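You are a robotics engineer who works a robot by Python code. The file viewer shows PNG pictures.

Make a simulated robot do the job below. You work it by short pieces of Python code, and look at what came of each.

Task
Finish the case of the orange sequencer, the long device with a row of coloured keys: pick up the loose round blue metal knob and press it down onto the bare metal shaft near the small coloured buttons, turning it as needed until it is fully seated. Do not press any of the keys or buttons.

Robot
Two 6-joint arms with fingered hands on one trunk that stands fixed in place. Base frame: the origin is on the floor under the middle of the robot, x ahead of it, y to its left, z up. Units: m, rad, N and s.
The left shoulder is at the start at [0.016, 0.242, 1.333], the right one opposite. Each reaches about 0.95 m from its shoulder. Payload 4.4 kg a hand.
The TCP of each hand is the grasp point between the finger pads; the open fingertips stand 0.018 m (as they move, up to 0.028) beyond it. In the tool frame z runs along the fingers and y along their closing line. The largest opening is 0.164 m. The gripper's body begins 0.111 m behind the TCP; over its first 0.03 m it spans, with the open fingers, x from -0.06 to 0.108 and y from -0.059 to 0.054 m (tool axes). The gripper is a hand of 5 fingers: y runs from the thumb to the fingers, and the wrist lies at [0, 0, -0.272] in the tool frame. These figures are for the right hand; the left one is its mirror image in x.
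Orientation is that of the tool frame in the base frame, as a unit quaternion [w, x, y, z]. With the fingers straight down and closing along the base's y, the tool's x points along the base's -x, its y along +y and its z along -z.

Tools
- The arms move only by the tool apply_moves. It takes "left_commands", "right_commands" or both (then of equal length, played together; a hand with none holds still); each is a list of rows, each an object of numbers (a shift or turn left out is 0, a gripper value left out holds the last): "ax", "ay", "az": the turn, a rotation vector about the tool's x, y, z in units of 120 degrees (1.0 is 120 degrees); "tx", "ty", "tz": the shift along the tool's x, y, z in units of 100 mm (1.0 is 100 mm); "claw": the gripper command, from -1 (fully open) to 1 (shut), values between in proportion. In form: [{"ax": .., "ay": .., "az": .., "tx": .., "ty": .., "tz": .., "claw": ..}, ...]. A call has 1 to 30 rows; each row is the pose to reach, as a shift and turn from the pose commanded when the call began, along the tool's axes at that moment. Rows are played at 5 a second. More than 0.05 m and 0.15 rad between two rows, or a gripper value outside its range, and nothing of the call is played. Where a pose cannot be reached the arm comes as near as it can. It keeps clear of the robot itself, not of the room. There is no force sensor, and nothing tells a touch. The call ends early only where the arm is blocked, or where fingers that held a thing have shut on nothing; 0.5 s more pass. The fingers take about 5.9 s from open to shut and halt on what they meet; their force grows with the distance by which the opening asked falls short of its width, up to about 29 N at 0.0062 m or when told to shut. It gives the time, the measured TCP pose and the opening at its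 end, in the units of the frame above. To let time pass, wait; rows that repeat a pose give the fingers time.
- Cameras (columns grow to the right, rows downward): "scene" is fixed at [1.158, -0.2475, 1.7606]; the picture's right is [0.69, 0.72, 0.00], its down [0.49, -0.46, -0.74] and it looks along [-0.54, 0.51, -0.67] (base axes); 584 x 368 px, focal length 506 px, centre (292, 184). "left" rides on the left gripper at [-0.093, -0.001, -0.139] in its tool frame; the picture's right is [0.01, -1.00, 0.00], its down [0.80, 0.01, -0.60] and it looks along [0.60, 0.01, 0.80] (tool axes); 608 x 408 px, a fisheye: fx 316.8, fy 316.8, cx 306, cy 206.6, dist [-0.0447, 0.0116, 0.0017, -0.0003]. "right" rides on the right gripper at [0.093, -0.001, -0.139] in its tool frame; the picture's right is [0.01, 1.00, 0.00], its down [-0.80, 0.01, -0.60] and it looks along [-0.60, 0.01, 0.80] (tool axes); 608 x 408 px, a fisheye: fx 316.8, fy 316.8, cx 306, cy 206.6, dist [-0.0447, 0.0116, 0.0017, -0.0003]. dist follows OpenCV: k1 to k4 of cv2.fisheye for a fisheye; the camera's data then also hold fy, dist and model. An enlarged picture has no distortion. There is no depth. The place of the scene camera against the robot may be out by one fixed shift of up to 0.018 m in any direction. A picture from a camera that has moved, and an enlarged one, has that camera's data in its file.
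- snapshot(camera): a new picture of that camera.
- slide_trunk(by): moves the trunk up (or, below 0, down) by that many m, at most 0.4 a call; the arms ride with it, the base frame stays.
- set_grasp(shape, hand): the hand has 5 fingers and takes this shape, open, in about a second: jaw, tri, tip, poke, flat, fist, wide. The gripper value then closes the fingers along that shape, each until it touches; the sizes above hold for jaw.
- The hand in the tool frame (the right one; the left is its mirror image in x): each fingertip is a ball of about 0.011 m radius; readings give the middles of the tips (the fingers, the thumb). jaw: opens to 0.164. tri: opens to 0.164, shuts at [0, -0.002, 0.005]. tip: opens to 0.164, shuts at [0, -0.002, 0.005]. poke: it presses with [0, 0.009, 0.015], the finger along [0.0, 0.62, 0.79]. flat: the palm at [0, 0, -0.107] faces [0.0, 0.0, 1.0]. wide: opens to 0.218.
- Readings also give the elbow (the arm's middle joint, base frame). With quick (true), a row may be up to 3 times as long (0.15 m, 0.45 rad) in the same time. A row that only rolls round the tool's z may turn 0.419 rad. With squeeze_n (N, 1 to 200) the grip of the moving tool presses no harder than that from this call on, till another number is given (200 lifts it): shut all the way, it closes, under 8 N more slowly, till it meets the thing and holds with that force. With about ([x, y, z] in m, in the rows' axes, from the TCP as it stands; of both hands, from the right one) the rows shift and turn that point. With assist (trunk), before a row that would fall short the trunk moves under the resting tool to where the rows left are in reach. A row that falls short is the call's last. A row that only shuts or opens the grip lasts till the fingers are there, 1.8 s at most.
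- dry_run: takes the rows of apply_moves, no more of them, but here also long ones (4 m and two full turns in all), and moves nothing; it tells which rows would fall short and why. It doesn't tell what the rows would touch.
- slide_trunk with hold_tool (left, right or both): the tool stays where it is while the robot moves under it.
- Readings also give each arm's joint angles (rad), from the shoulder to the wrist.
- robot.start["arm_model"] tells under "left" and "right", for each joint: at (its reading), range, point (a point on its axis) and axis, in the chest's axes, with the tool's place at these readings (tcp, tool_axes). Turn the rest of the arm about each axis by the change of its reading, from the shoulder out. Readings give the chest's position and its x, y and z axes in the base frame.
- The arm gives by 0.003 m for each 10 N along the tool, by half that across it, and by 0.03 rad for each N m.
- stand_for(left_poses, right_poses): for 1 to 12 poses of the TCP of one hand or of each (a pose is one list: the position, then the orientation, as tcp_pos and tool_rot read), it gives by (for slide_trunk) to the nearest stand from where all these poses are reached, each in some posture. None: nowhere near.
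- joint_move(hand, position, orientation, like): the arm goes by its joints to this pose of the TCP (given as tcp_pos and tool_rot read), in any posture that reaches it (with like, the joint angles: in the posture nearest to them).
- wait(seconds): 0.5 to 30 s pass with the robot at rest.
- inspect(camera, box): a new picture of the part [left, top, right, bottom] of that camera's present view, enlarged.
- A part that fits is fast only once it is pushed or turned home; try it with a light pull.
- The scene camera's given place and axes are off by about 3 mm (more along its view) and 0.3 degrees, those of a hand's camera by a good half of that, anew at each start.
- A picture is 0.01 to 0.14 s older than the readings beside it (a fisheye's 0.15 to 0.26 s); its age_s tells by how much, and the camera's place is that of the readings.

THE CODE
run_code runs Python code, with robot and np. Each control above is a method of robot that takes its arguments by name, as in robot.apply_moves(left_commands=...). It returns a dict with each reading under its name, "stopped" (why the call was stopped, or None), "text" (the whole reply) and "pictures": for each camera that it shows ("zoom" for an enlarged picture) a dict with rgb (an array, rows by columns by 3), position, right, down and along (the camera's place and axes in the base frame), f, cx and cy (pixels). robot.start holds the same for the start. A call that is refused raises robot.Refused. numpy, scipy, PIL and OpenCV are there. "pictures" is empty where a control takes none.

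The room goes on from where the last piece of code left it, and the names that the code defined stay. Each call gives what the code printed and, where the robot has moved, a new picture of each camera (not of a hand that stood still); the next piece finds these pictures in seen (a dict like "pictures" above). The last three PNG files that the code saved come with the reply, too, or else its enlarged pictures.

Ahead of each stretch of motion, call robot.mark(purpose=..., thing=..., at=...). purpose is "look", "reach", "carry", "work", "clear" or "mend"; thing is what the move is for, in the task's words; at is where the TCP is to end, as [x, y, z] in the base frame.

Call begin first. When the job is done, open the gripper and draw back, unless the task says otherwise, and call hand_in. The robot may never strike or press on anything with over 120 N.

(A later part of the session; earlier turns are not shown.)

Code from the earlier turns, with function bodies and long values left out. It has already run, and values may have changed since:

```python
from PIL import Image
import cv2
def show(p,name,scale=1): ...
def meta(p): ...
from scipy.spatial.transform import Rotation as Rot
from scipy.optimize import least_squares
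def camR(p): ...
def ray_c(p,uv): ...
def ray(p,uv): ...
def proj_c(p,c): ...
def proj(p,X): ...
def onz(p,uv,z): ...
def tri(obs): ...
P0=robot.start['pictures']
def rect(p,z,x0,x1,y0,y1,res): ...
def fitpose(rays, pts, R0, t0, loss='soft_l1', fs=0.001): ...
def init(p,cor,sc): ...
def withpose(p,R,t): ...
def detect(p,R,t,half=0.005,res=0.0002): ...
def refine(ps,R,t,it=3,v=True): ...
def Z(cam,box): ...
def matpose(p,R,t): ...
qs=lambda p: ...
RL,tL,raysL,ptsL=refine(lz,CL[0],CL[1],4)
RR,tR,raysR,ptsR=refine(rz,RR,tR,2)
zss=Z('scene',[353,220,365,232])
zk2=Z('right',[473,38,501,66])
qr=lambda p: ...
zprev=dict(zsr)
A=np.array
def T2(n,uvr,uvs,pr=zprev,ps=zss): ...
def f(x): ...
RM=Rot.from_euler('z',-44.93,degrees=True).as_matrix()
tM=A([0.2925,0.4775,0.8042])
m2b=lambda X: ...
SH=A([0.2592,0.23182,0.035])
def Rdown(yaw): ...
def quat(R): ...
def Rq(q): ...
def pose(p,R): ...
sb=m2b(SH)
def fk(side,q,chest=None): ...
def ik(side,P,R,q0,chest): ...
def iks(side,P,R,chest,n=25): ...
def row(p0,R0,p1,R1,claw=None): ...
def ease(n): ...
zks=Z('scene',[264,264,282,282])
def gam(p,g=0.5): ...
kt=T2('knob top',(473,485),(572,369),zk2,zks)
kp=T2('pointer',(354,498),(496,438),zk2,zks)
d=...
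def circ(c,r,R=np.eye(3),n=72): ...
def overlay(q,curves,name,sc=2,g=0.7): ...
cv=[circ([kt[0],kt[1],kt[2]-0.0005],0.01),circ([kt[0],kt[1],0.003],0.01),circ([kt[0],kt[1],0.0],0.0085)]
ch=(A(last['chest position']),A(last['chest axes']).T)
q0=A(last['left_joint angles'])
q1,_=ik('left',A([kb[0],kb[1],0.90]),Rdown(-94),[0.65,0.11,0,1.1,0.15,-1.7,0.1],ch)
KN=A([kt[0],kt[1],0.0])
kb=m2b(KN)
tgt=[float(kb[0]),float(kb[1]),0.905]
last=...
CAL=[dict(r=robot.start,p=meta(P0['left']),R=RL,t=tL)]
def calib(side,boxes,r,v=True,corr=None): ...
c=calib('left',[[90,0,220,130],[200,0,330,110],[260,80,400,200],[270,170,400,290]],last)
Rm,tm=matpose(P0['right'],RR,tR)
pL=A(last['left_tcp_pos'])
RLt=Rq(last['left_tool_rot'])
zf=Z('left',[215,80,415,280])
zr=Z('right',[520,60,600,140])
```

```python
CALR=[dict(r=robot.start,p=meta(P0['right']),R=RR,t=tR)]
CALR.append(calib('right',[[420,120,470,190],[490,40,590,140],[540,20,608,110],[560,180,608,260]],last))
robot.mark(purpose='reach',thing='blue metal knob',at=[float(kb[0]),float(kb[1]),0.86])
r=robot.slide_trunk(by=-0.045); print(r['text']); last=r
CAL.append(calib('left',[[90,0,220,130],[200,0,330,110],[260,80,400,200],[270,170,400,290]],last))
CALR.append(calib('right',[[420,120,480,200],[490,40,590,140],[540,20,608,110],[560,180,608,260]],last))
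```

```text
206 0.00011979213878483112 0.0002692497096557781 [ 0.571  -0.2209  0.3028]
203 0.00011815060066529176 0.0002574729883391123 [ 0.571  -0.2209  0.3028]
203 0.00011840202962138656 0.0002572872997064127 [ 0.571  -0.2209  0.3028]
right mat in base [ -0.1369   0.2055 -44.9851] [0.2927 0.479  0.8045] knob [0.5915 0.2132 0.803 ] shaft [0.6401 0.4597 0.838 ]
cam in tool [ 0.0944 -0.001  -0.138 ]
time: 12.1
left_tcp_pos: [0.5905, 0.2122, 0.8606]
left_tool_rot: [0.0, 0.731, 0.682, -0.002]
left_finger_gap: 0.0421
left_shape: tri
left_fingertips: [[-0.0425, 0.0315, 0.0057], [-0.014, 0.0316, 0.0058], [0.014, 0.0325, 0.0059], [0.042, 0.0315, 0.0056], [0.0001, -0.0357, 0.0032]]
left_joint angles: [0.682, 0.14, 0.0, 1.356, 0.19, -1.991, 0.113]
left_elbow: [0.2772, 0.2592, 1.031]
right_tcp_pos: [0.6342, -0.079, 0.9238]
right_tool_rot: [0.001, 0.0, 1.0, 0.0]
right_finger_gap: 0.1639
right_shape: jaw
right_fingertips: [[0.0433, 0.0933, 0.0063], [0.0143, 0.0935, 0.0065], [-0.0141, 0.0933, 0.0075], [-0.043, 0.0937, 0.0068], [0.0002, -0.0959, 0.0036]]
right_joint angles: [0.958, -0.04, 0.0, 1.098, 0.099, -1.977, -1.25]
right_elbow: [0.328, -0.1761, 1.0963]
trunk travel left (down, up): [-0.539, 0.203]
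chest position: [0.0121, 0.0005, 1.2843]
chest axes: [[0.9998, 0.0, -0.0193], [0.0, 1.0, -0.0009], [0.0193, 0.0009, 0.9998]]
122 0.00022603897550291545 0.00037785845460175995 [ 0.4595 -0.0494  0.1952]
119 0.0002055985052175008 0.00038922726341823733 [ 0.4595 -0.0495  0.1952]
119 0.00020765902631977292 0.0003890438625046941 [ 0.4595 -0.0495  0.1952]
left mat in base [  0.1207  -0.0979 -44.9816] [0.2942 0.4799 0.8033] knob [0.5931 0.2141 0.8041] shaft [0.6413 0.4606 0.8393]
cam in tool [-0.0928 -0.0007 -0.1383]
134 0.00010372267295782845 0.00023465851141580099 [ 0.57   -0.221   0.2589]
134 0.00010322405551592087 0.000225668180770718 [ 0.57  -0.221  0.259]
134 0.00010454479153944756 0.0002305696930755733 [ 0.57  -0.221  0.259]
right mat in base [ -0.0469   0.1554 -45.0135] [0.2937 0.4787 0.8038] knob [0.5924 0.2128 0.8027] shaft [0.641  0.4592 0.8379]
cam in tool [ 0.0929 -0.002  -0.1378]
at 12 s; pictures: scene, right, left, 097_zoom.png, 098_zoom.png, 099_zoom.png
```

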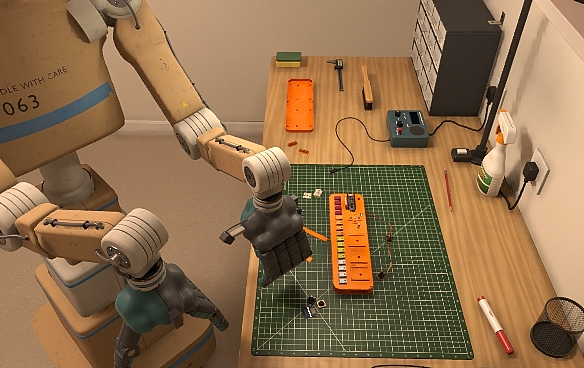

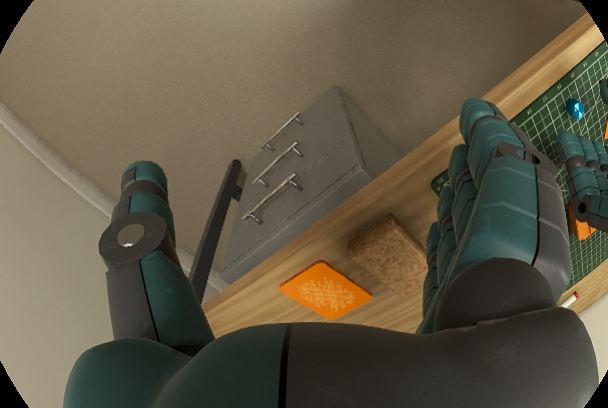

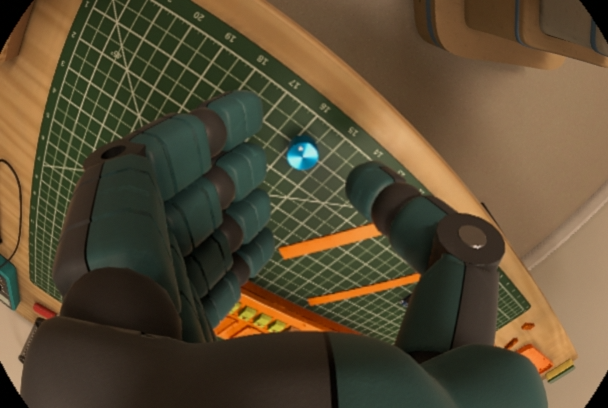

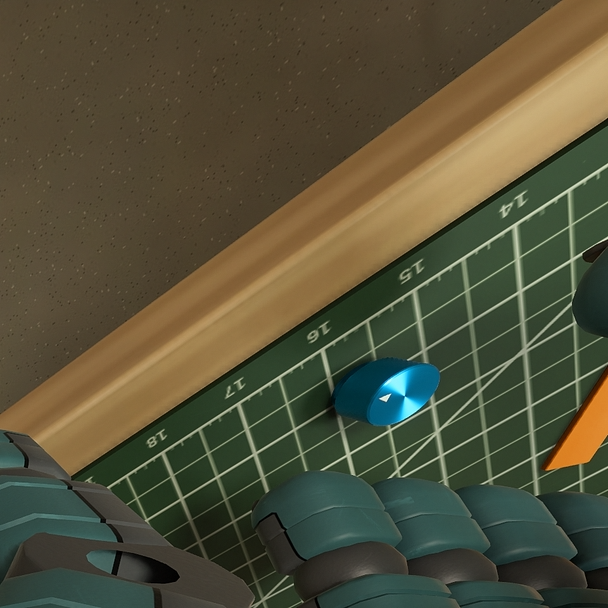

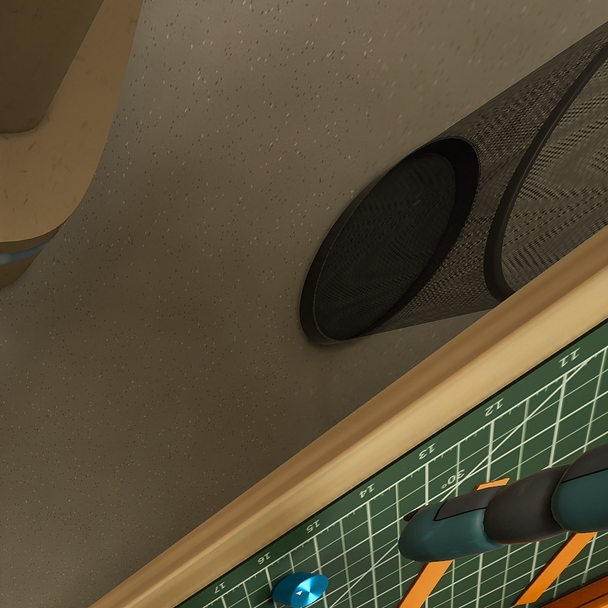

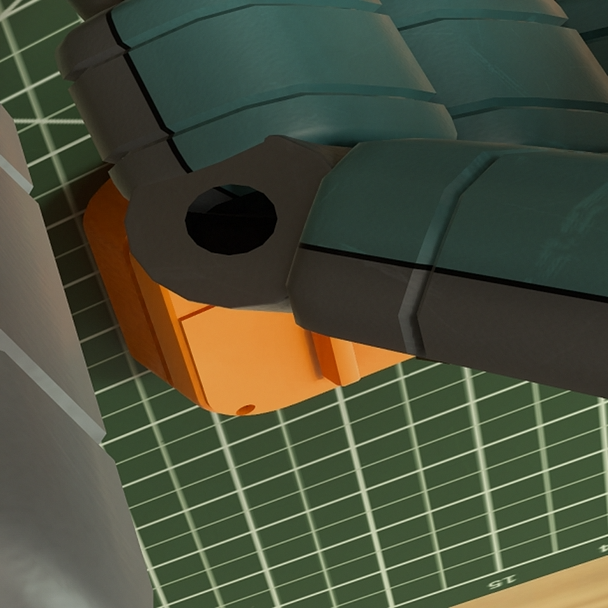

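```python
def ortho(M): U,_,Vt=np.linalg.svd(M); return U@Vt
NOM={'left':(A([-0.093,-0.001,-0.139]),ortho(A([[0.012,-1,0],[0.8,0.01,-0.6],[0.6,0.007,0.8]]).T)),
     'right':(A([0.093,-0.001,-0.139]),ortho(A([[0.012,1,0],[-0.8,0.01,-0.6],[-0.6,0.007,0.8]]).T))}
def handeye():
    global RM,tM,HE
    def un(x):
        Rm=Rot.from_euler('z',x[3]).as_matrix(); he={}
        for i,sd in enumerate(('left','right')):
            y=x[4+6*i:10+6*i]; he[sd]=(NOM[sd][0]+y[:3],Rot.from_rotvec(y[3:]).as_matrix()@NOM[sd][1])
        return Rm,x[:3],he
    def f(x):
        Rm,tm,he=un(x); res=[]
        for i,(sd,C) in enumerate((('left',CAL),('right',CALR))):
            y=x[4+6*i:10+6*i]; res+=[y[:3]/0.0013,y[3:]/0.003]
            for c in C:
                Rt=Rm@c['R']@he[sd][1].T; pt=Rm@c['t']+tm-Rt@he[sd][0]
                res.append((pt-A(c['r'][sd+'_tcp_pos']))/0.0008)
                res.append(Rot.from_matrix(Rt@Rq(c['r'][sd+'_tool_rot']).T).as_rotvec()/0.0015)
                res.append((pt+Rt@NOM[sd][0]-c['p']['position'])/0.0008)
                res.append(Rot.from_matrix(Rt@NOM[sd][1]@camR(c['p']).T).as_rotvec()/0.002)
        return np.concatenate(res)
    s=least_squares(f,np.r_[tM,np.radians(-45),np.zeros(12)],x_scale=0.001)
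    RM,tM,HE=un(s.x); sd=np.sqrt(np.diag(np.linalg.inv(s.jac.T@s.jac)))
    print('mat',tM,np.degrees(s.x[3]),'L',s.x[4:10]*1000,'R',s.x[10:]*1000,'sd',sd[:10]*1000,'rms',np.sqrt((s.fun**2).mean()))
def toolmat(c,sd='left'):
    Rt=c['R']@HE[sd][1].T; return c['t']-Rt@HE[sd][0],Rt
handeye()
pt,Rt=toolmat(CAL[-1]); print(pt*1000,Rt[:,2],m2b(pt),'knob in tool',Rt.T@(KN-pt)*1000)
def sph(q,c,r):
    d=c-q['position']; L=np.linalg.norm(d); d/=L
    R=Rot.align_vectors([d],[[0,0,1]])[0].as_matrix(); return circ(c-d*r*r/L,r*np.sqrt(1-r*r/L/L),R)
def tips(q,r,pt,Rt): return [sph(q,pt+Rt@A(f),rad) for f,rad in zip(r['left_fingertips'],[.011]*4+[.014])]
ql=withpose(Z('left',[215,80,415,280]),CAL[-1]['R'],CAL[-1]['t']); overlay(ql,tips(ql,last,pt,Rt),'a.png',1.5)
q2=withpose(Z('right',[555,65,608,165]),CALR[-1]['R'],CALR[-1]['t']); overlay(q2,tips(q2,last,pt,Rt),'b.png',1.5)
q3=qs(Z('scene',[240,240,315,295])); overlay(q3,tips(q3,last,pt,Rt),'c.png',2)
```

```text
mat [0.2949 0.4786 0.8038] -44.94645907815184 L [-0.4125  0.8647  0.2929  1.8498 -0.7893 -0.0263] R [-1.2279  0.186  -0.308   0.694  -2.5453  0.0234] sd [0.6798 0.4998 0.948  1.8102 0.5306 0.4463 0.9463 0.6679 0.6647 1.8449] rms 0.7254544427548192
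[398.2405  20.7787  56.3515] [-0.0013 -0.0029 -1.    ] [0.5915 0.2119 0.8601] knob in tool [ 1.2752  2.55   56.3428]
at 12 s; pictures: a.png, b.png, c.png
```

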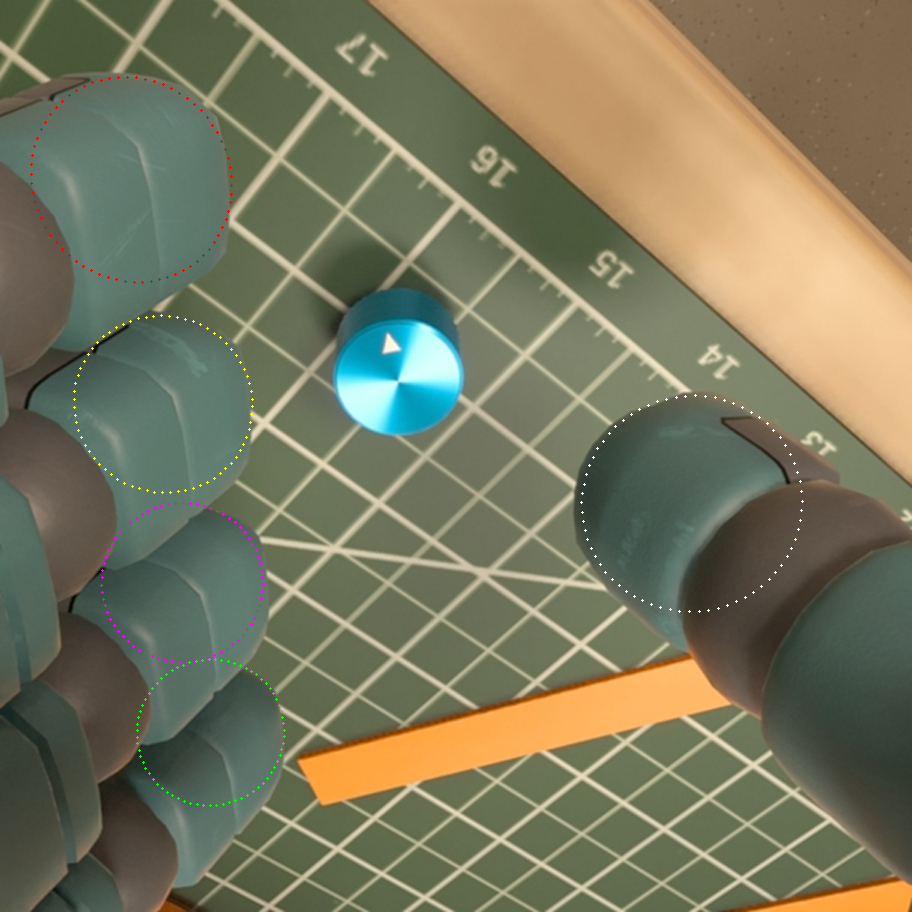

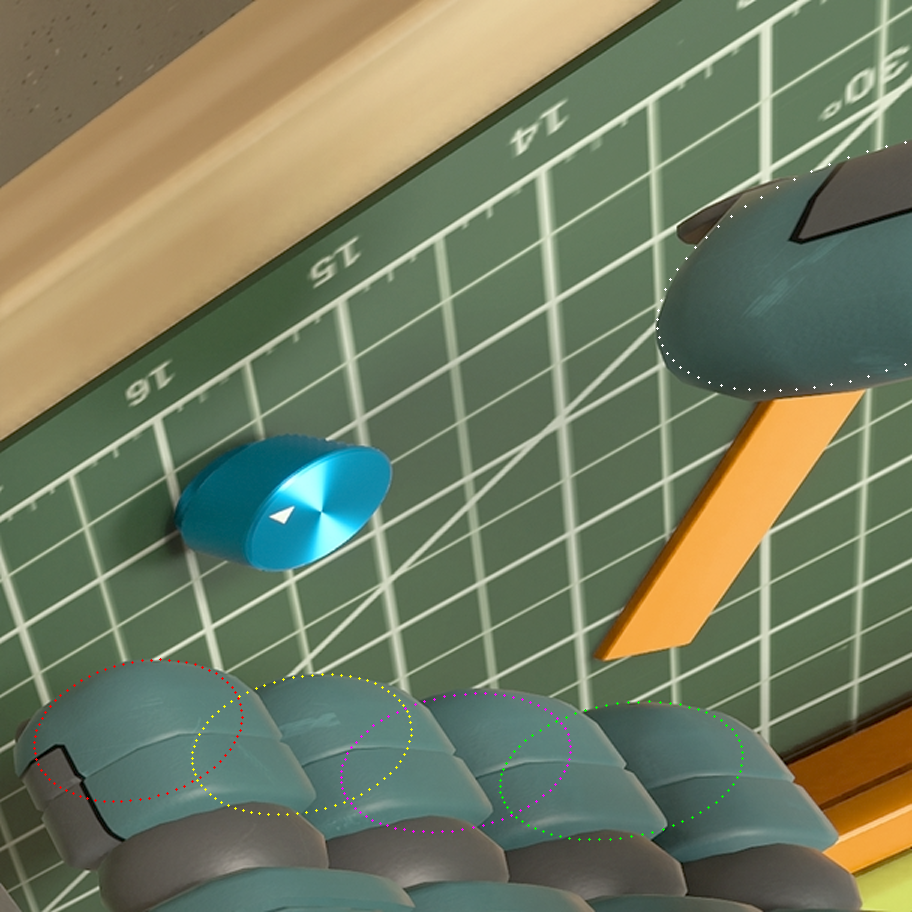

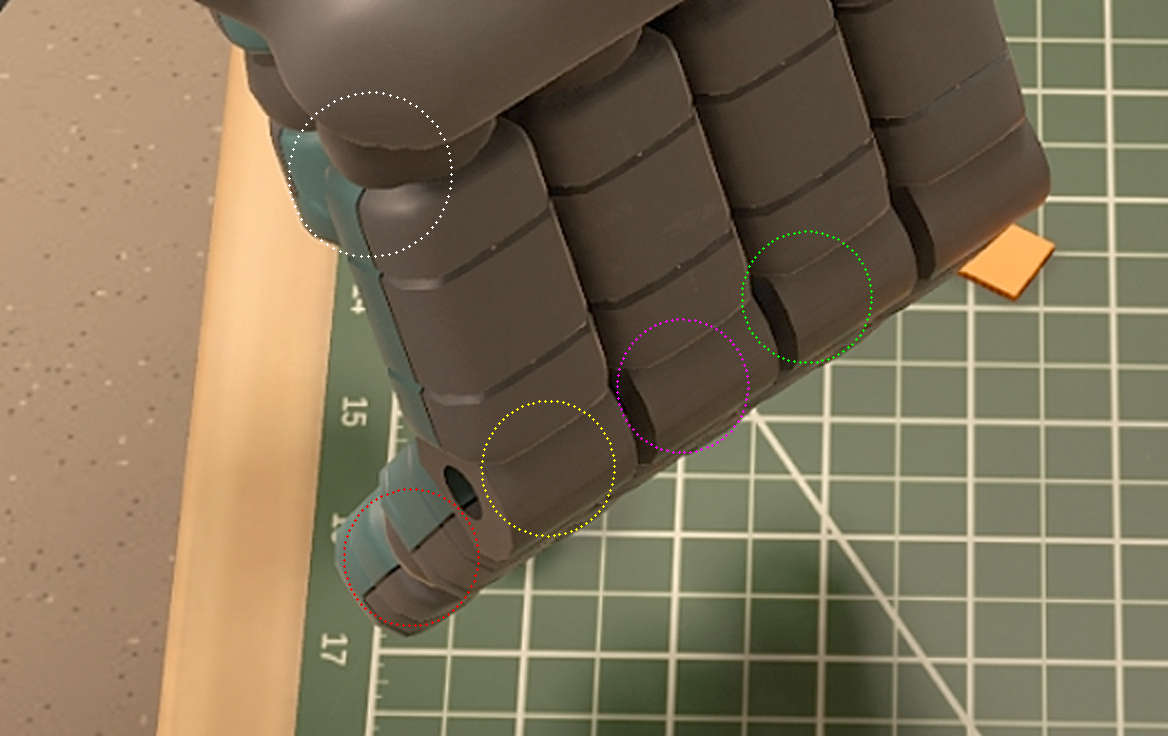

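```python
def Rmat(yaw_base): return RM.T@Rdown(yaw_base)
def interpR(R0,R1,s): return R0@Rot.from_rotvec(Rot.from_matrix(R0.T@R1).as_rotvec()*s).as_matrix()
def L(v): return [float(x) for x in v]
Rg=Rmat(-94)
pg=KN-Rg@A([0,0.002,0.019])
n=7
rows=[row(pt,Rt,pt+(pg-pt)*s,interpR(Rt,Rg,s),0.5+0.13*s) for s in ease(n)]
print(rows[-1]); print(robot.dry_run(left_commands=rows)['text'])
robot.mark(purpose='reach',thing='blue metal knob',at=L(m2b(pg)))
r=robot.apply_moves(left_commands=rows); last=r
def brief(r): print({k:r[k] for k in ('stopped','time','left_tcp_pos','left_tool_rot','left_finger_gap','left_fingertips','left_joint angles','chest position')})
brief(r)
LB=[[90,0,220,130],[200,0,330,110],[260,60,400,200],[270,200,400,320]]
CAL.append(calib('left',LB,last,False)); handeye()
pt,Rt=toolmat(CAL[-1]); print(pt*1000,Rt[:,2],m2b(pt),'knob in tool',Rt.T@(KN-pt)*1000)
ql=withpose(Z('left',[235,130,385,280]),CAL[-1]['R'],CAL[-1]['t']); overlay(ql,tips(ql,last,pt,Rt)+[circ([KN[0],KN[1],0.0154],0.01)],'a.png',1.5)
q2=withpose(Z('right',[550,80,600,140]),CALR[-1]['R'],CALR[-1]['t']); overlay(q2,tips(q2,last,pt,Rt),'b.png',1.5)
```

```text
{'tx': 0.012498512165684178, 'ty': 0.004955325031742332, 'tz': 0.3734859384584818, 'ax': -0.0013688499889182727, 'ay': 0.0006446069206766195, 'az': 6.6035335472414e-05, 'claw': 0.63}
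every row is in reach
left fingertips at the last pose, as now bent (base frame): [[0.621, 0.168, 0.817], [0.623, 0.197, 0.817], [0.625, 0.225, 0.817], [0.627, 0.254, 0.817], [0.557, 0.216, 0.82]]
{'stopped': None, 'time': 14.0, 'left_tcp_pos': [0.5928, 0.2134, 0.8237], 'left_tool_rot': [0.002, 0.731, 0.682, 0.001], 'left_finger_gap': 0.0308, 'left_fingertips': [[-0.0434, 0.027, 0.0072], [-0.0134, 0.0269, 0.007], [0.0146, 0.0274, 0.008], [0.0435, 0.0276, 0.0074], [0.0, -0.0282, 0.0033]], 'left_joint angles': [0.648, 0.127, 0.0, 1.299, 0.166, -1.894, 0.094], 'chest position': [0.0122, 0.0005, 1.2842]}
left mat in base [  0.1583  -0.1831 -45.0761] [0.295  0.4793 0.8013] knob [0.5934 0.213  0.8027] shaft [0.642  0.4595 0.8378]
cam in tool [-0.093  -0.0027 -0.1369]
mat [0.2949 0.4785 0.8037] -44.94891674058917 L [-0.3968  0.7883  0.248   2.1577 -0.6518 -0.1893] R [-1.2027  0.0808 -0.2688  0.696  -2.5444  0.0655] sd [0.6634 0.478  0.9444 1.8054 0.5103 0.4247 0.9431 0.5821 0.5793 1.8318] rms 0.7455473192600586
[397.0931  22.4376  19.234 ] [ 0.0037  0.0023 -1.    ] [0.5918 0.2138 0.823 ] knob in tool [-0.7938  2.0849 19.2437]
at 14 s; pictures: scene, left, a.png, b.png
```

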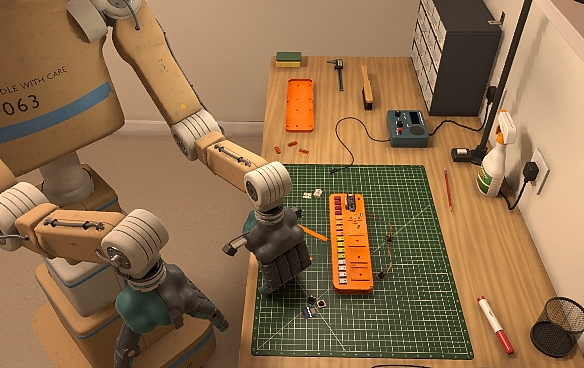

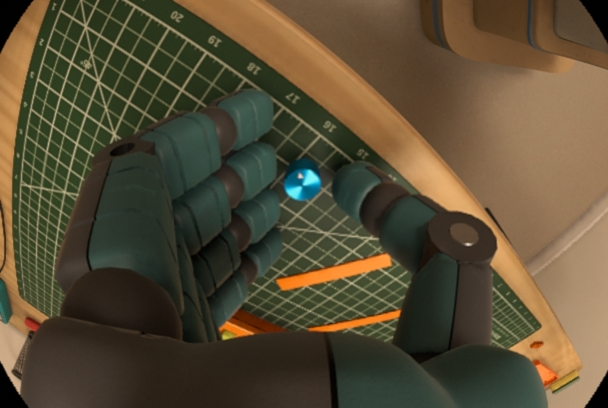

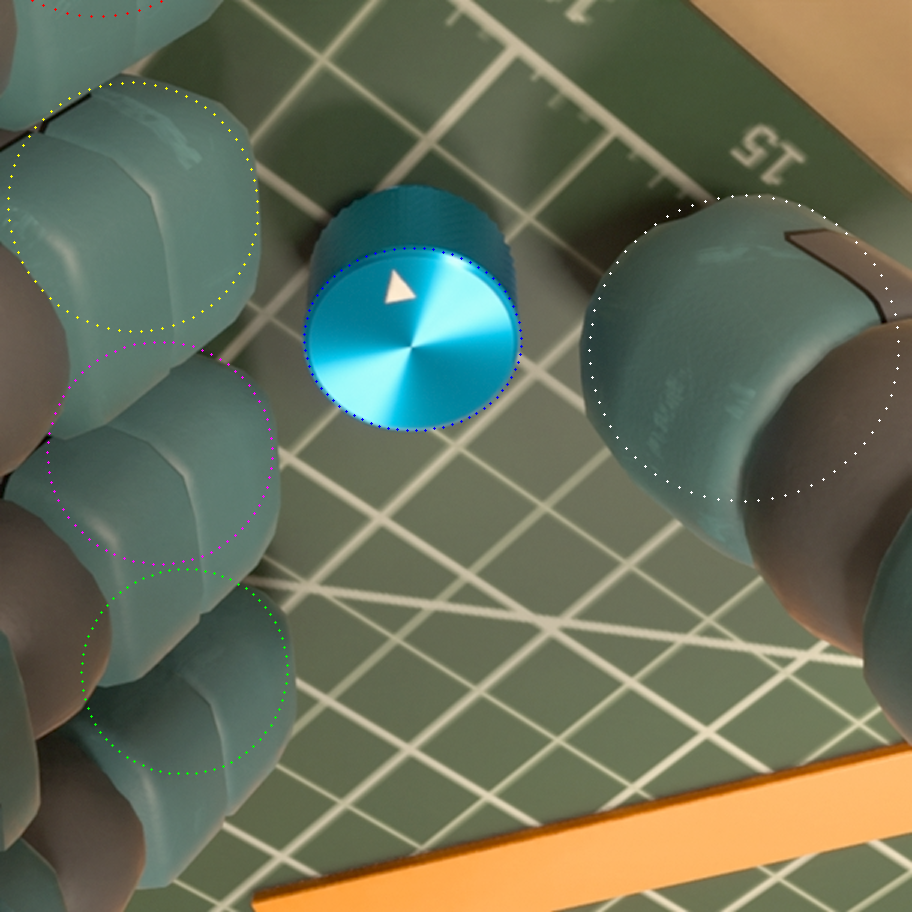

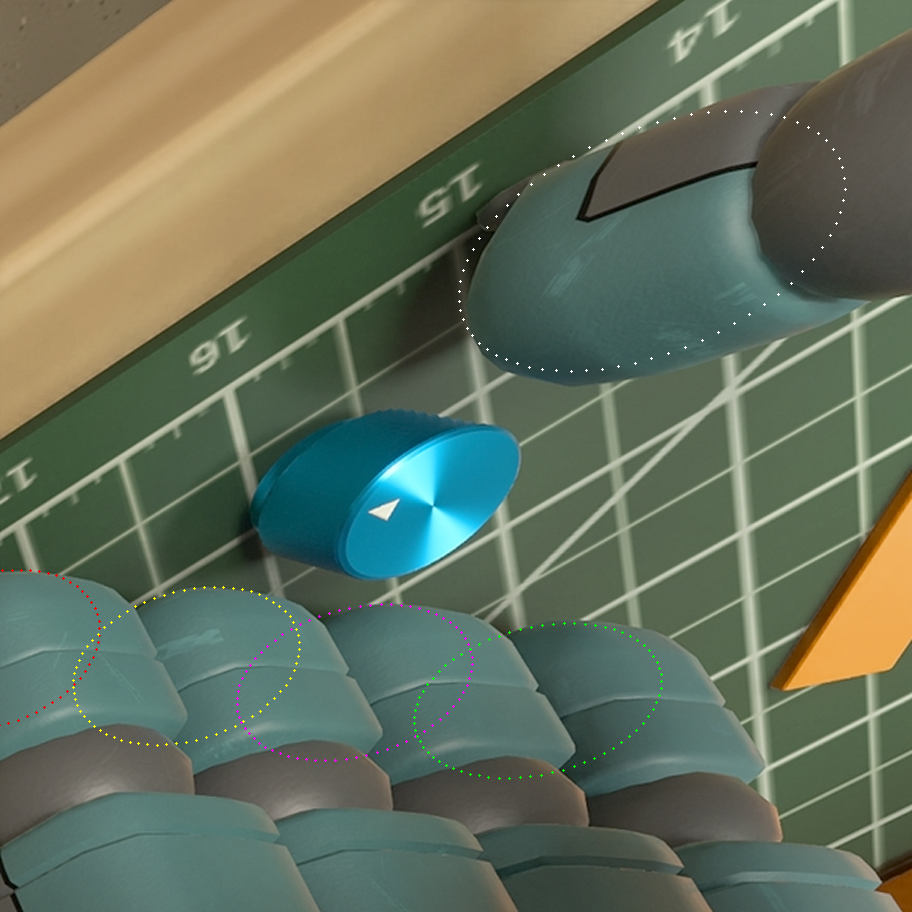

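```python
robot.mark(purpose='reach',thing='blue metal knob',at=L(m2b(pg)))
rows=[dict(tx=-0.006,ty=0.002,tz=0.005,claw=c) for c in (0.70,0.77,0.84,0.92,1.0)]
r=robot.apply_moves(left_commands=rows,squeeze_n=18); last=r; brief(r)
c=calib('left',LB,last,False); pt,Rt=toolmat(c); print(pt*1000,Rt[:,2],'knob in tool',Rt.T@(KN-pt)*1000)
cr=calib('right',[[420,120,480,200],[490,40,590,140],[540,20,608,110],[560,180,608,260]],last,False)
kc=[circ([KN[0],KN[1],0.0154],0.01),circ([KN[0],KN[1],0.0033],0.01)]
ql=withpose(Z('left',[265,140,345,220]),c['R'],c['t']); overlay(ql,kc,'a.png',1.5)
q2=withpose(Z('right',[555,88,595,130]),cr['R'],cr['t']); overlay(q2,kc,'b.png',1.5)
```

```text
{'stopped': None, 'time': 15.9, 'left_tcp_pos': [0.5933, 0.213, 0.8235], 'left_tool_rot': [0.003, 0.731, 0.682, 0.001], 'left_finger_gap': 0.0174, 'left_fingertips': [[-0.0429, 0.0178, 0.0056], [-0.0137, 0.0178, 0.0054], [0.0133, 0.0178, 0.0055], [0.0428, 0.0178, 0.006], [-0.0002, -0.0149, 0.0003]], 'left_joint angles': [0.649, 0.127, 0.0, 1.295, 0.168, -1.892, 0.094], 'chest position': [0.0124, 0.0006, 1.2842]}
left mat in base [  0.1222  -0.1669 -45.0787] [0.2947 0.4793 0.8014] knob [0.5931 0.213  0.8026] shaft [0.6417 0.4595 0.8377]
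cam in tool [-0.0932 -0.0025 -0.1368]
[397.9907  22.5884  19.0102] [ 0.0042  0.0023 -1.    ] knob in tool [-0.3121  1.3008 19.0169]
right mat in base [ -0.0938   0.1998 -45.0047] [0.2943 0.4775 0.8043] knob [0.5931 0.2116 0.8029] shaft [0.6417 0.4581 0.838 ]
cam in tool [ 0.0925 -0.0022 -0.1377]
at 16 s; pictures: scene, left, a.png, b.png
```

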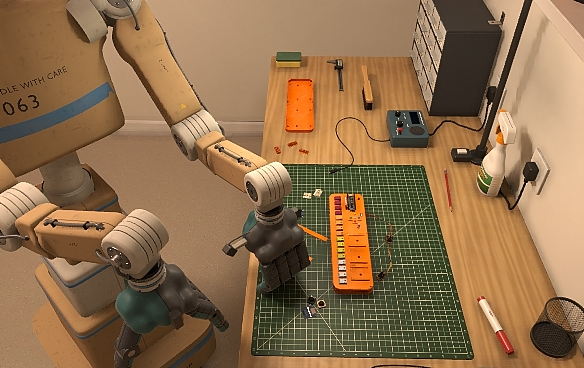

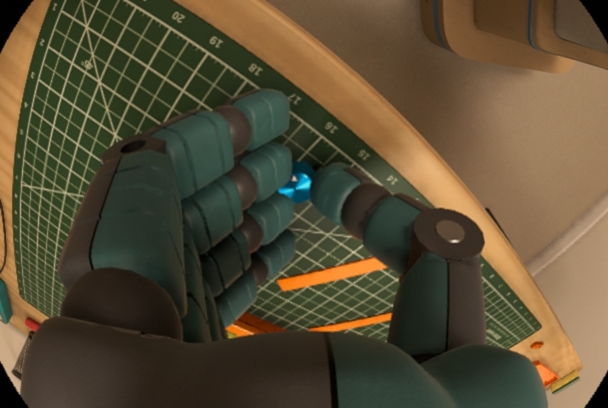

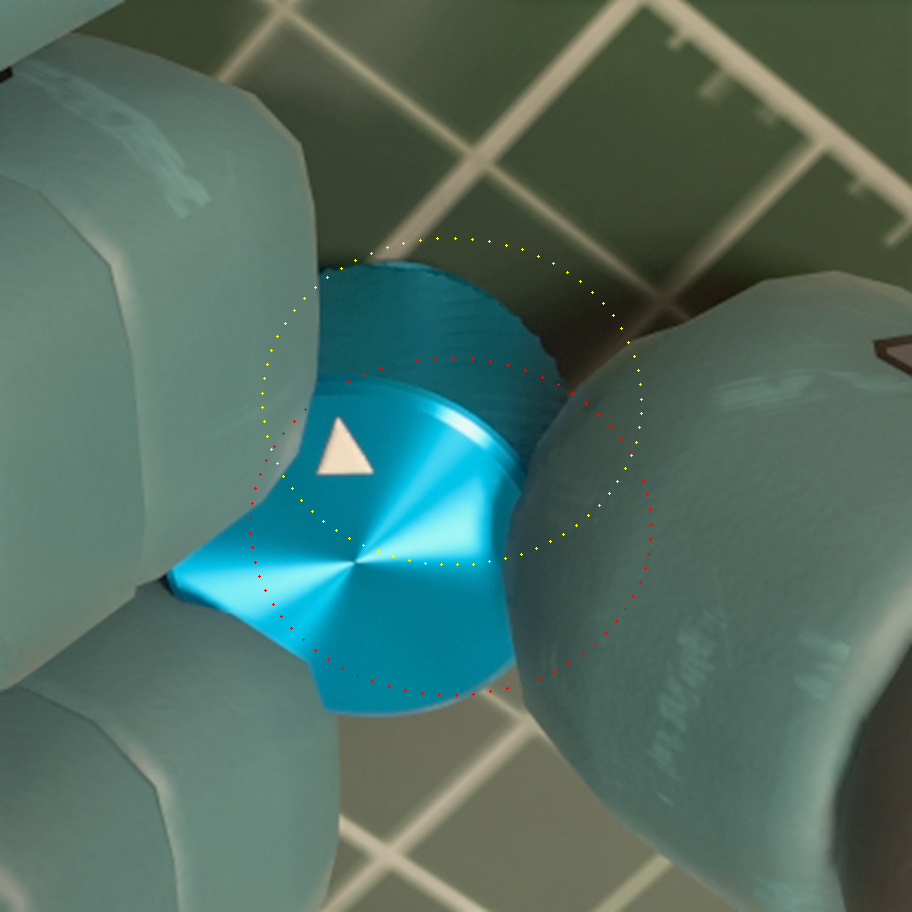

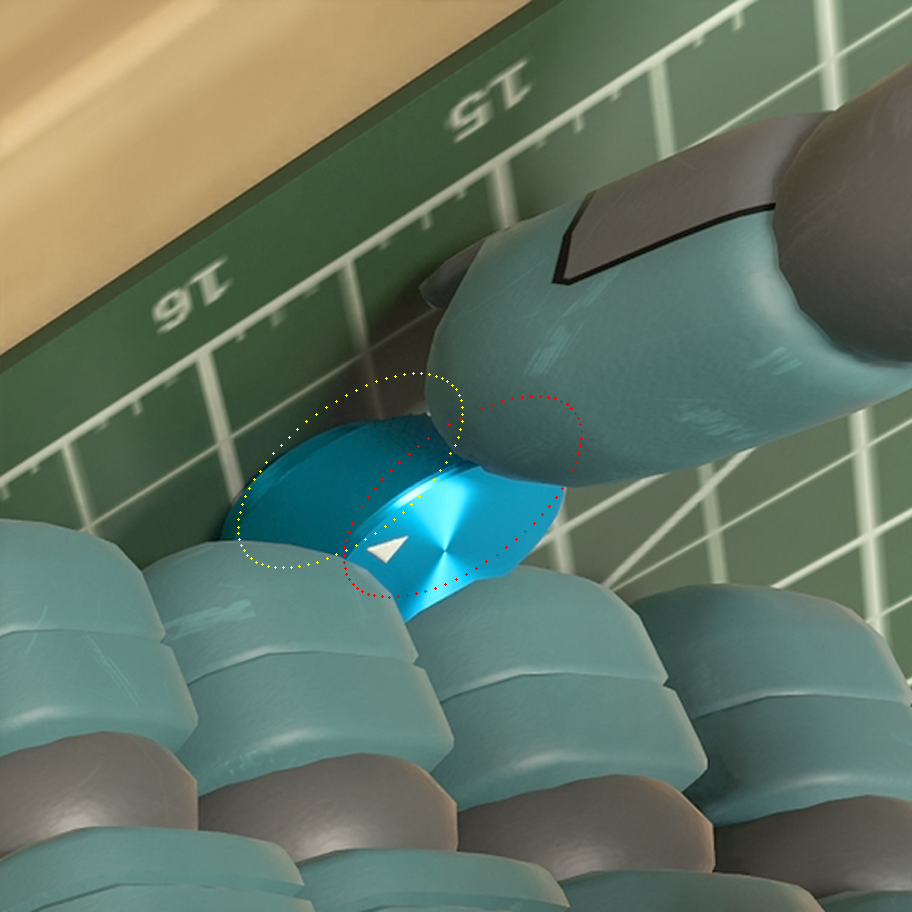

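```python
def onplane(q,uv,c,n):
    d=ray(q,uv); t=((c-q['position'])@n)/(d@n); return q['position']+d*t[:,None]
def knobR(x): return Rot.from_rotvec([x[3],x[4],0]).as_matrix()@Rot.from_euler('z',x[5]).as_matrix()
# pointer triangle in knob frame, from the first close picture
e=onz(qr(zk2),A([(473,485),(354,498),(405,471),(392,517)])/1.5,kt[2]); e=(e[1:]-e[0])@Rot.from_euler('z',-38.9,degrees=True).as_matrix(); print(e*1000)
TRI=A([[0,0,0],[0.0082,0,0],[0.0051,-0.0014,0],[0.0051,0.0014,0]])
def fitknob(obs,x0,hb=0.0125,v=True):
    def f(x):
        R=knobR(x);c=x[:3];n=R[:,2];res=[]
        for q,kind,uv in obs:
            if kind=='pts':
                for i,u in enumerate(uv):
                    if u is None or np.isnan(u[0]): continue
                    d=ray(q,u)[0]; w=c+R@TRI[i]-q['position']; res.append(w-d*(w@d))
            else:
                h,rad={'rim':(0.0005,0.0099),'bot':(hb,0.01),'skirt':(0.0158,0.008)}[kind]
                cc=c-n*h; res.append(np.linalg.norm(onplane(q,uv,cc,n)-cc,axis=1)-rad)
        return np.concatenate(res)*1000
    s=least_squares(f,x0,x_scale=[.001]*3+[.05]*3)
    sd=np.sqrt(np.diag(np.linalg.inv(s.jac.T@s.jac)))*0.08
    if v: print('top',s.x[:3]*1000,'axis',knobR(s.x)[:,2],'ptr',np.degrees(s.x[5]),'rms',np.sqrt((s.fun**2).mean()),'sd',sd[:3]*1000,np.degrees(sd[3:]))
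    return s.x
def kcurves(x):
    R=knobR(x);c=x[:3];n=R[:,2]
    return [circ(c-n*0.0005,0.0099,R),circ(c-n*0.0125,0.01,R),circ(c-n*0.0158,0.008,R),c+TRI@R.T]
obs=[(ql,'pts',A([(355,562),(338,417),(374,473),(316,474)])/1.5),
     (ql,'rim',A([(330,377),(370,378),(420,390),(470,416),(510,453),(512,664),(470,695),(420,713),(370,718),(330,713)])/1.5),
     (ql,'bot',A([(325,269),(360,262),(440,271),(480,288),(520,319),(555,362)])/1.5),
     (q2,'pts',A([(445,551),(367,549),(408,536),(388,563)])/1.5),
     (q2,'rim',A([(565,490),(555,525),(530,556),(360,535),(400,494),(440,470)])/1.5)]
xk=fitknob(obs,np.r_[KN[:2],0.0158,0,0,-0.68])
print('in tool',Rt.T@(xk[:3]-pt)*1000,Rt.T@knobR(xk)[:,2])
overlay(ql,kcurves(xk),'a.png',1.5);overlay(q2,kcurves(xk),'b.png',1.5)
```

```text
[[ 8.1718  0.0125  0.    ]
 [ 5.1043 -1.3403  0.    ]
 [ 5.0845  1.4744  0.    ]]
top [402.5176  26.4452  17.3669] axis [0.0653 0.0257 0.9975] ptr -43.867890197021765 rms 0.12077146244798152 sd [0.0433 0.0468 0.0666] [0.2118 0.28   0.4051]
in tool [-0.0535  5.9389  1.6715] [-0.0244  0.0709 -0.9972]
at 16 s; pictures: a.png, b.png
```

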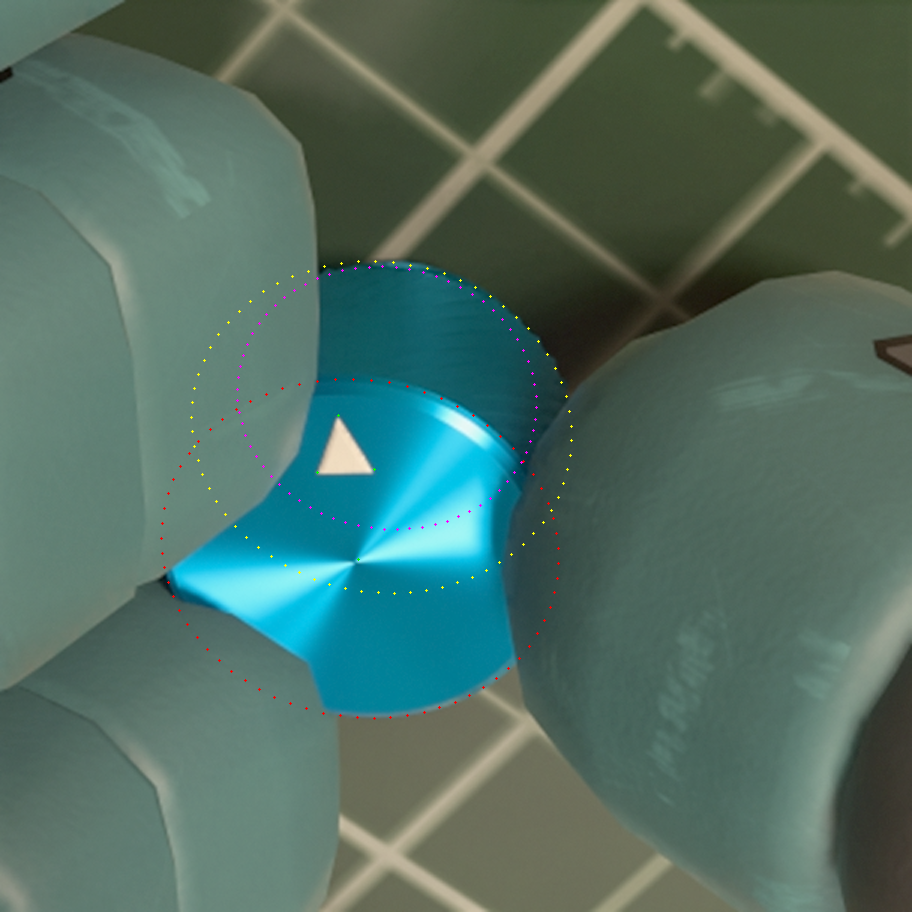

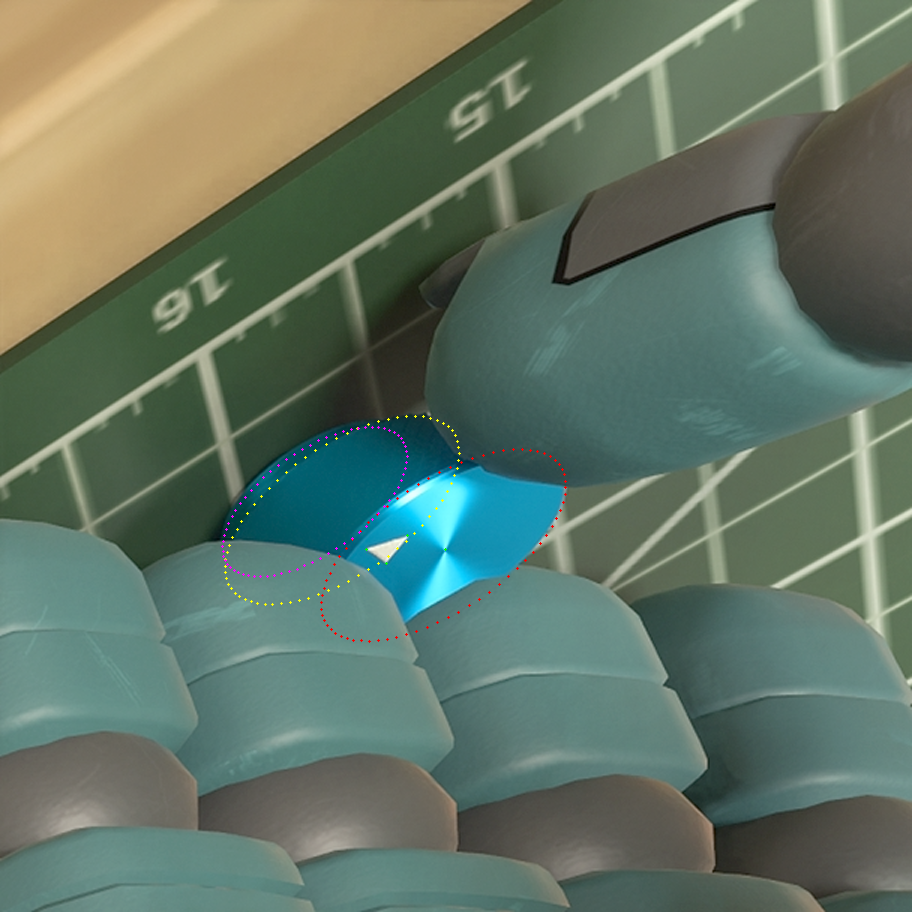

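```python
CAL.append(c); CALR.append(cr)
kt_tool=Rt.T@(xk[:3]-pt); kR_tool=Rt.T@knobR(xk)
def toolfor(top,ptr):
    Rk=Rot.from_euler('z',ptr,degrees=True).as_matrix(); R=Rk@kR_tool.T; return A(top)-R@kt_tool,R
ph,Rh=toolfor(SH+[0,0,0.0158+0.021],0)
def bez(P,s):
    P=[A(p) for p in P]
    while len(P)>1: P=[a+(b-a)*s for a,b in zip(P,P[1:])]
    return P[0]
ctrl=[pt,pt+[0,0,0.05],ph+(pt-ph)*[0.15,0.15,0]+[0,0,0.012],ph]
n=18
rows=[row(pt,Rt,bez(ctrl,s),interpR(Rt,Rh,s*s*(3-2*s))) for s in ease(n)]
print(np.round([bez(ctrl,s)*1000 for s in ease(n)]))
d=robot.dry_run(left_commands=rows); print(d['text'])
if d['text'].startswith('every row'):
    robot.mark(purpose='carry',thing='blue metal knob',at=L(m2b(ph)))
    r=robot.apply_moves(left_commands=rows); last=r; brief(r)
    c=calib('left',LB+[[330,0,480,140],[60,100,140,260],[480,100,590,260]],last,True); pt,Rt=toolmat(c); print(pt*1000,ph*1000,Rot.from_matrix(Rt@Rh.T).as_rotvec())
    ql=withpose(Z('left',[260,125,350,215]),c['R'],c['t']); show(gam(ql,0.7),'a.png',1.5)
    q3=qs(Z('scene',[350,210,370,232])); show(gam(q3,0.8),'b.png',2)
```

```text
[[398.  23.  20.]
 [398.  23.  24.]
 [396.  25.  30.]
 [393.  30.  36.]
 [387.  39.  44.]
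 [378.  52.  51.]
 [366.  69.  58.]
 [352.  90.  64.]
 [336. 113.  69.]
 [320. 136.  73.]
 [305. 159.  75.]
 [291. 179.  77.]
 [279. 195.  77.]
 [271. 208.  76.]
 [265. 217.  75.]
 [261. 222.  74.]
 [259. 225.  73.]
 [259. 226.  73.]]
every row is in reach
left fingertips at the last pose, as now bent (base frame): [[0.679, 0.433, 0.873], [0.661, 0.456, 0.872], [0.643, 0.477, 0.872], [0.624, 0.499, 0.871], [0.626, 0.445, 0.876]]
{'stopped': None, 'time': 19.9, 'left_tcp_pos': [0.6373, 0.4556, 0.8768], 'left_tool_rot': [0.024, 0.425, 0.905, 0.028], 'left_finger_gap': 0.0165, 'left_fingertips': [[-0.0429, 0.0178, 0.0056], [-0.0137, 0.0178, 0.0054], [0.0133, 0.0178, 0.0055], [0.0428, 0.0178, 0.006], [0.0004, -0.0158, -0.0003]], 'left_joint angles': [0.75, 0.588, 0.0, 1.025, 0.494, -1.738, 0.609], 'chest position': [0.0119, 0.0032, 1.2847]}
260 0.00020334798938764797 0.00045045229451111835 [0.3487 0.2076 0.2126]
261 0.00019722569541546424 0.00044230725961187856 [0.3487 0.2075 0.2125]
261 0.0001989232759065113 0.00044403634580697 [0.3487 0.2075 0.2125]
left mat in base [  0.0721  -0.0295 -44.9333] [0.2927 0.4775 0.8036] knob [0.5918 0.2119 0.8038] shaft [0.6399 0.4585 0.839 ]
cam in tool [-0.0935 -0.0023 -0.1385]
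[259.2123 226.1547  72.48  ] [258.5669 225.8101  73.0442] [ 0.0009  0.0061 -0.0033]
at 20 s; pictures: scene, left, a.png, b.png
```

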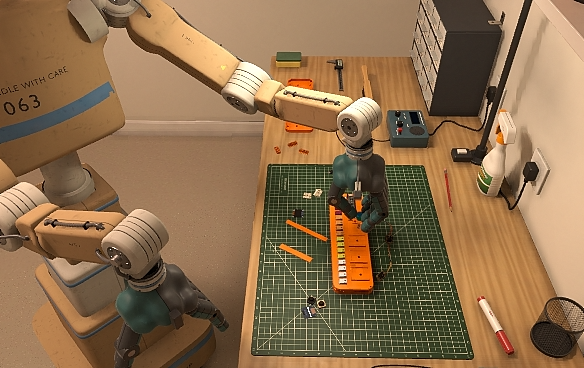

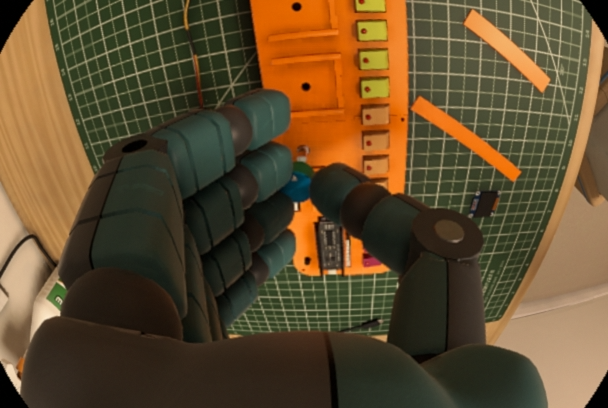

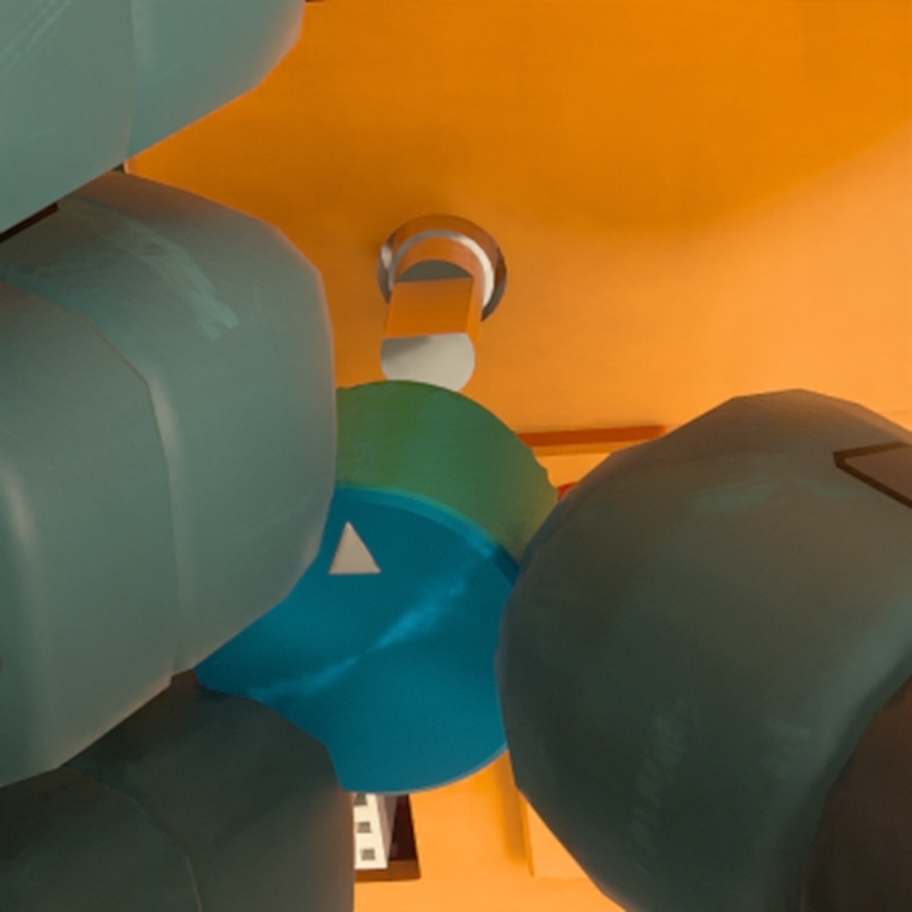

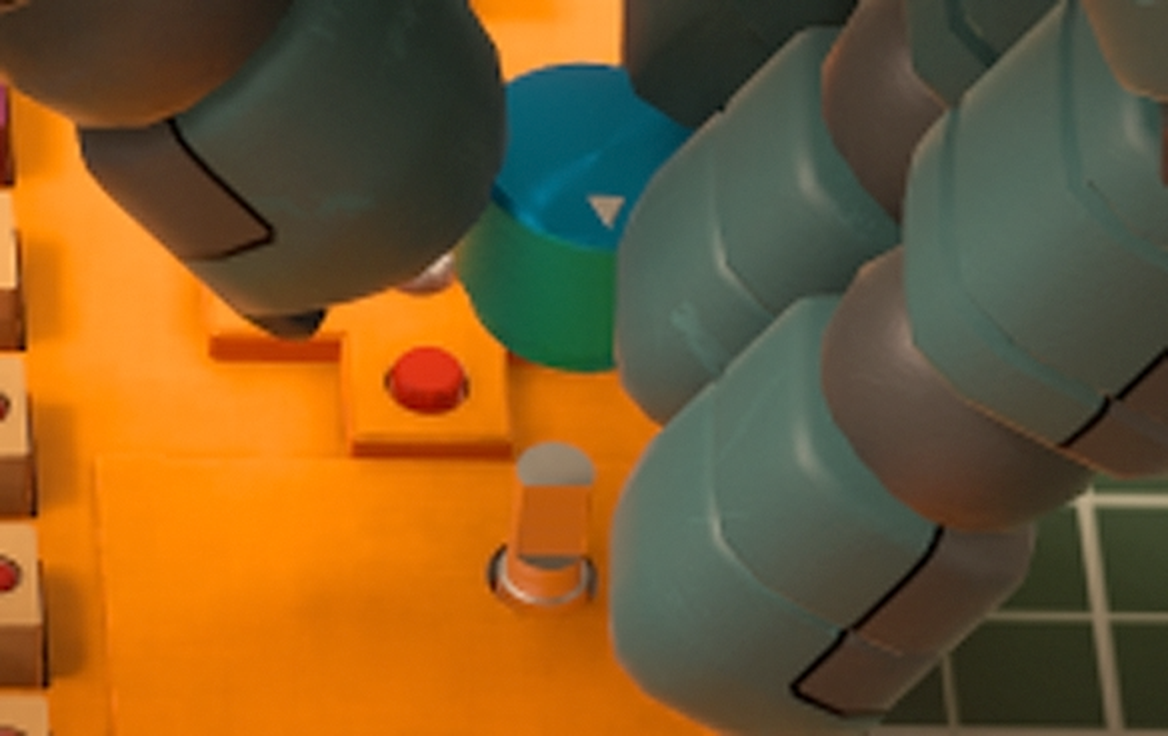

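```python
CAL.append(c)
def xfrom(top,R):
    n=R[:,2]; rv=np.cross([0,0,1],n); rv=rv/max(np.linalg.norm(rv),1e-12)*np.arccos(np.clip(n[2],-1,1))
    Rz=Rot.from_rotvec(rv).as_matrix().T@R
    return np.r_[top,rv[:2],np.arctan2(Rz[1,0],Rz[0,0])]
xp=xfrom(pt+Rt@kt_tool,Rt@kR_tool); print('pred',xp[:3]*1000,np.degrees(xp[3:]))
obs=[(ql,'pts',A([(np.nan,np.nan),(348,521),(381,573),(329,575)])/1.5),
     (ql,'rim',A([(340,484),(380,487),(420,496),(460,516),(500,548),(505,750),(470,775),(430,790),(390,795),(350,793)])/1.5),
     (ql,'bot',A([(340,388),(365,383),(450,390),(480,405),(515,431),(548,470)])/1.5),
     (q3,'pts',A([(np.nan,np.nan),(607,227),(586,197),(625,197)])/2),
     (q3,'rim',A([(510,82),(545,67),(580,63),(615,67),(500,207),(545,238),(600,251)])/2),
     (q3,'bot',A([(460,282),(476,315),(505,345)])/2)]
xk=fitknob(obs,xp)
print('in tool',Rt.T@(xk[:3]-pt)*1000,Rt.T@knobR(xk)[:,2])
def shcurves(S):
    t=circ(S,0.003,n=48); t[:,0]=np.minimum(t[:,0],S[0]+0.0015)
    return [t,circ([S[0],S[1],0.0268],0.003,n=36),circ([S[0],S[1],0.0229],0.0042,n=36)]
for nm,a,b,c_ in (('L',(466,333),(553,323),(889,735)),('R',(386,338),(624,324),(891,765)),('Lb',(472,278),(549,396),(797,714)),('Rb',(394,283),(616,397),(798,745)),('hole',(441.5,273),(574.5,415),(771.5,709))):
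    X,e=tri([(ql,A(a)/1.5),(qs(zss),A(b)/2),(qr(zprev),A(c_)/1.5)]); print(nm,X*1000,A(e)*1000)
overlay(ql,kcurves(xk)+shcurves(SH),'a.png',1.5);overlay(q3,kcurves(xk)+shcurves(SH),'b.png',2)
cr=calib('right',[[420,120,480,200],[490,40,590,140],[540,20,608,110],[560,180,608,260]],last,False)
q2=withpose(Z('right',[560,130,608,230]),cr['R'],cr['t']); overlay(q2,kcurves(xk)[:1],'c.png',1.5); print(proj(q2,SH),proj(withpose(P0['right'],cr['R'],cr['t']),SH))
```

```text
pred [259.8579 232.1635  71.2372] [ 0.0507  0.3467 -0.1909]
top [260.0689 232.1017  71.4128] axis [0.0008 0.0258 0.9997] ptr -0.11314011335313326 rms 0.17576173010960425 sd [0.0663 0.0394 0.0878] [0.3138 0.1601 0.4362]
in tool [-0.2725  5.9096  1.4973] [-0.0167  0.0969 -0.9952]
L [260.8755 229.0895  35.3449] [0.0815 0.1398 0.1522]
R [260.4725 234.4405  34.8881] [0.1516 0.1766 0.0572]
Lb [260.6432 229.3989  26.9293] [0.0505 0.0248 0.0701]
Rb [260.4529 234.608   26.6852] [0.0432 0.0583 0.0186]
hole [259.0495 231.8352  22.8625] [0.1159 0.1722 0.0875]
right mat in base [ -0.1082   0.2088 -44.9951] [0.2943 0.4774 0.8043] knob [0.5931 0.2115 0.8028] shaft [0.6417 0.458  0.8379]
cam in tool [ 0.0925 -0.0021 -0.1376]
[[1375.1403  223.4243]] [[655.8621 173.9593]]
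at 20 s; pictures: a.png, b.png, c.png
```

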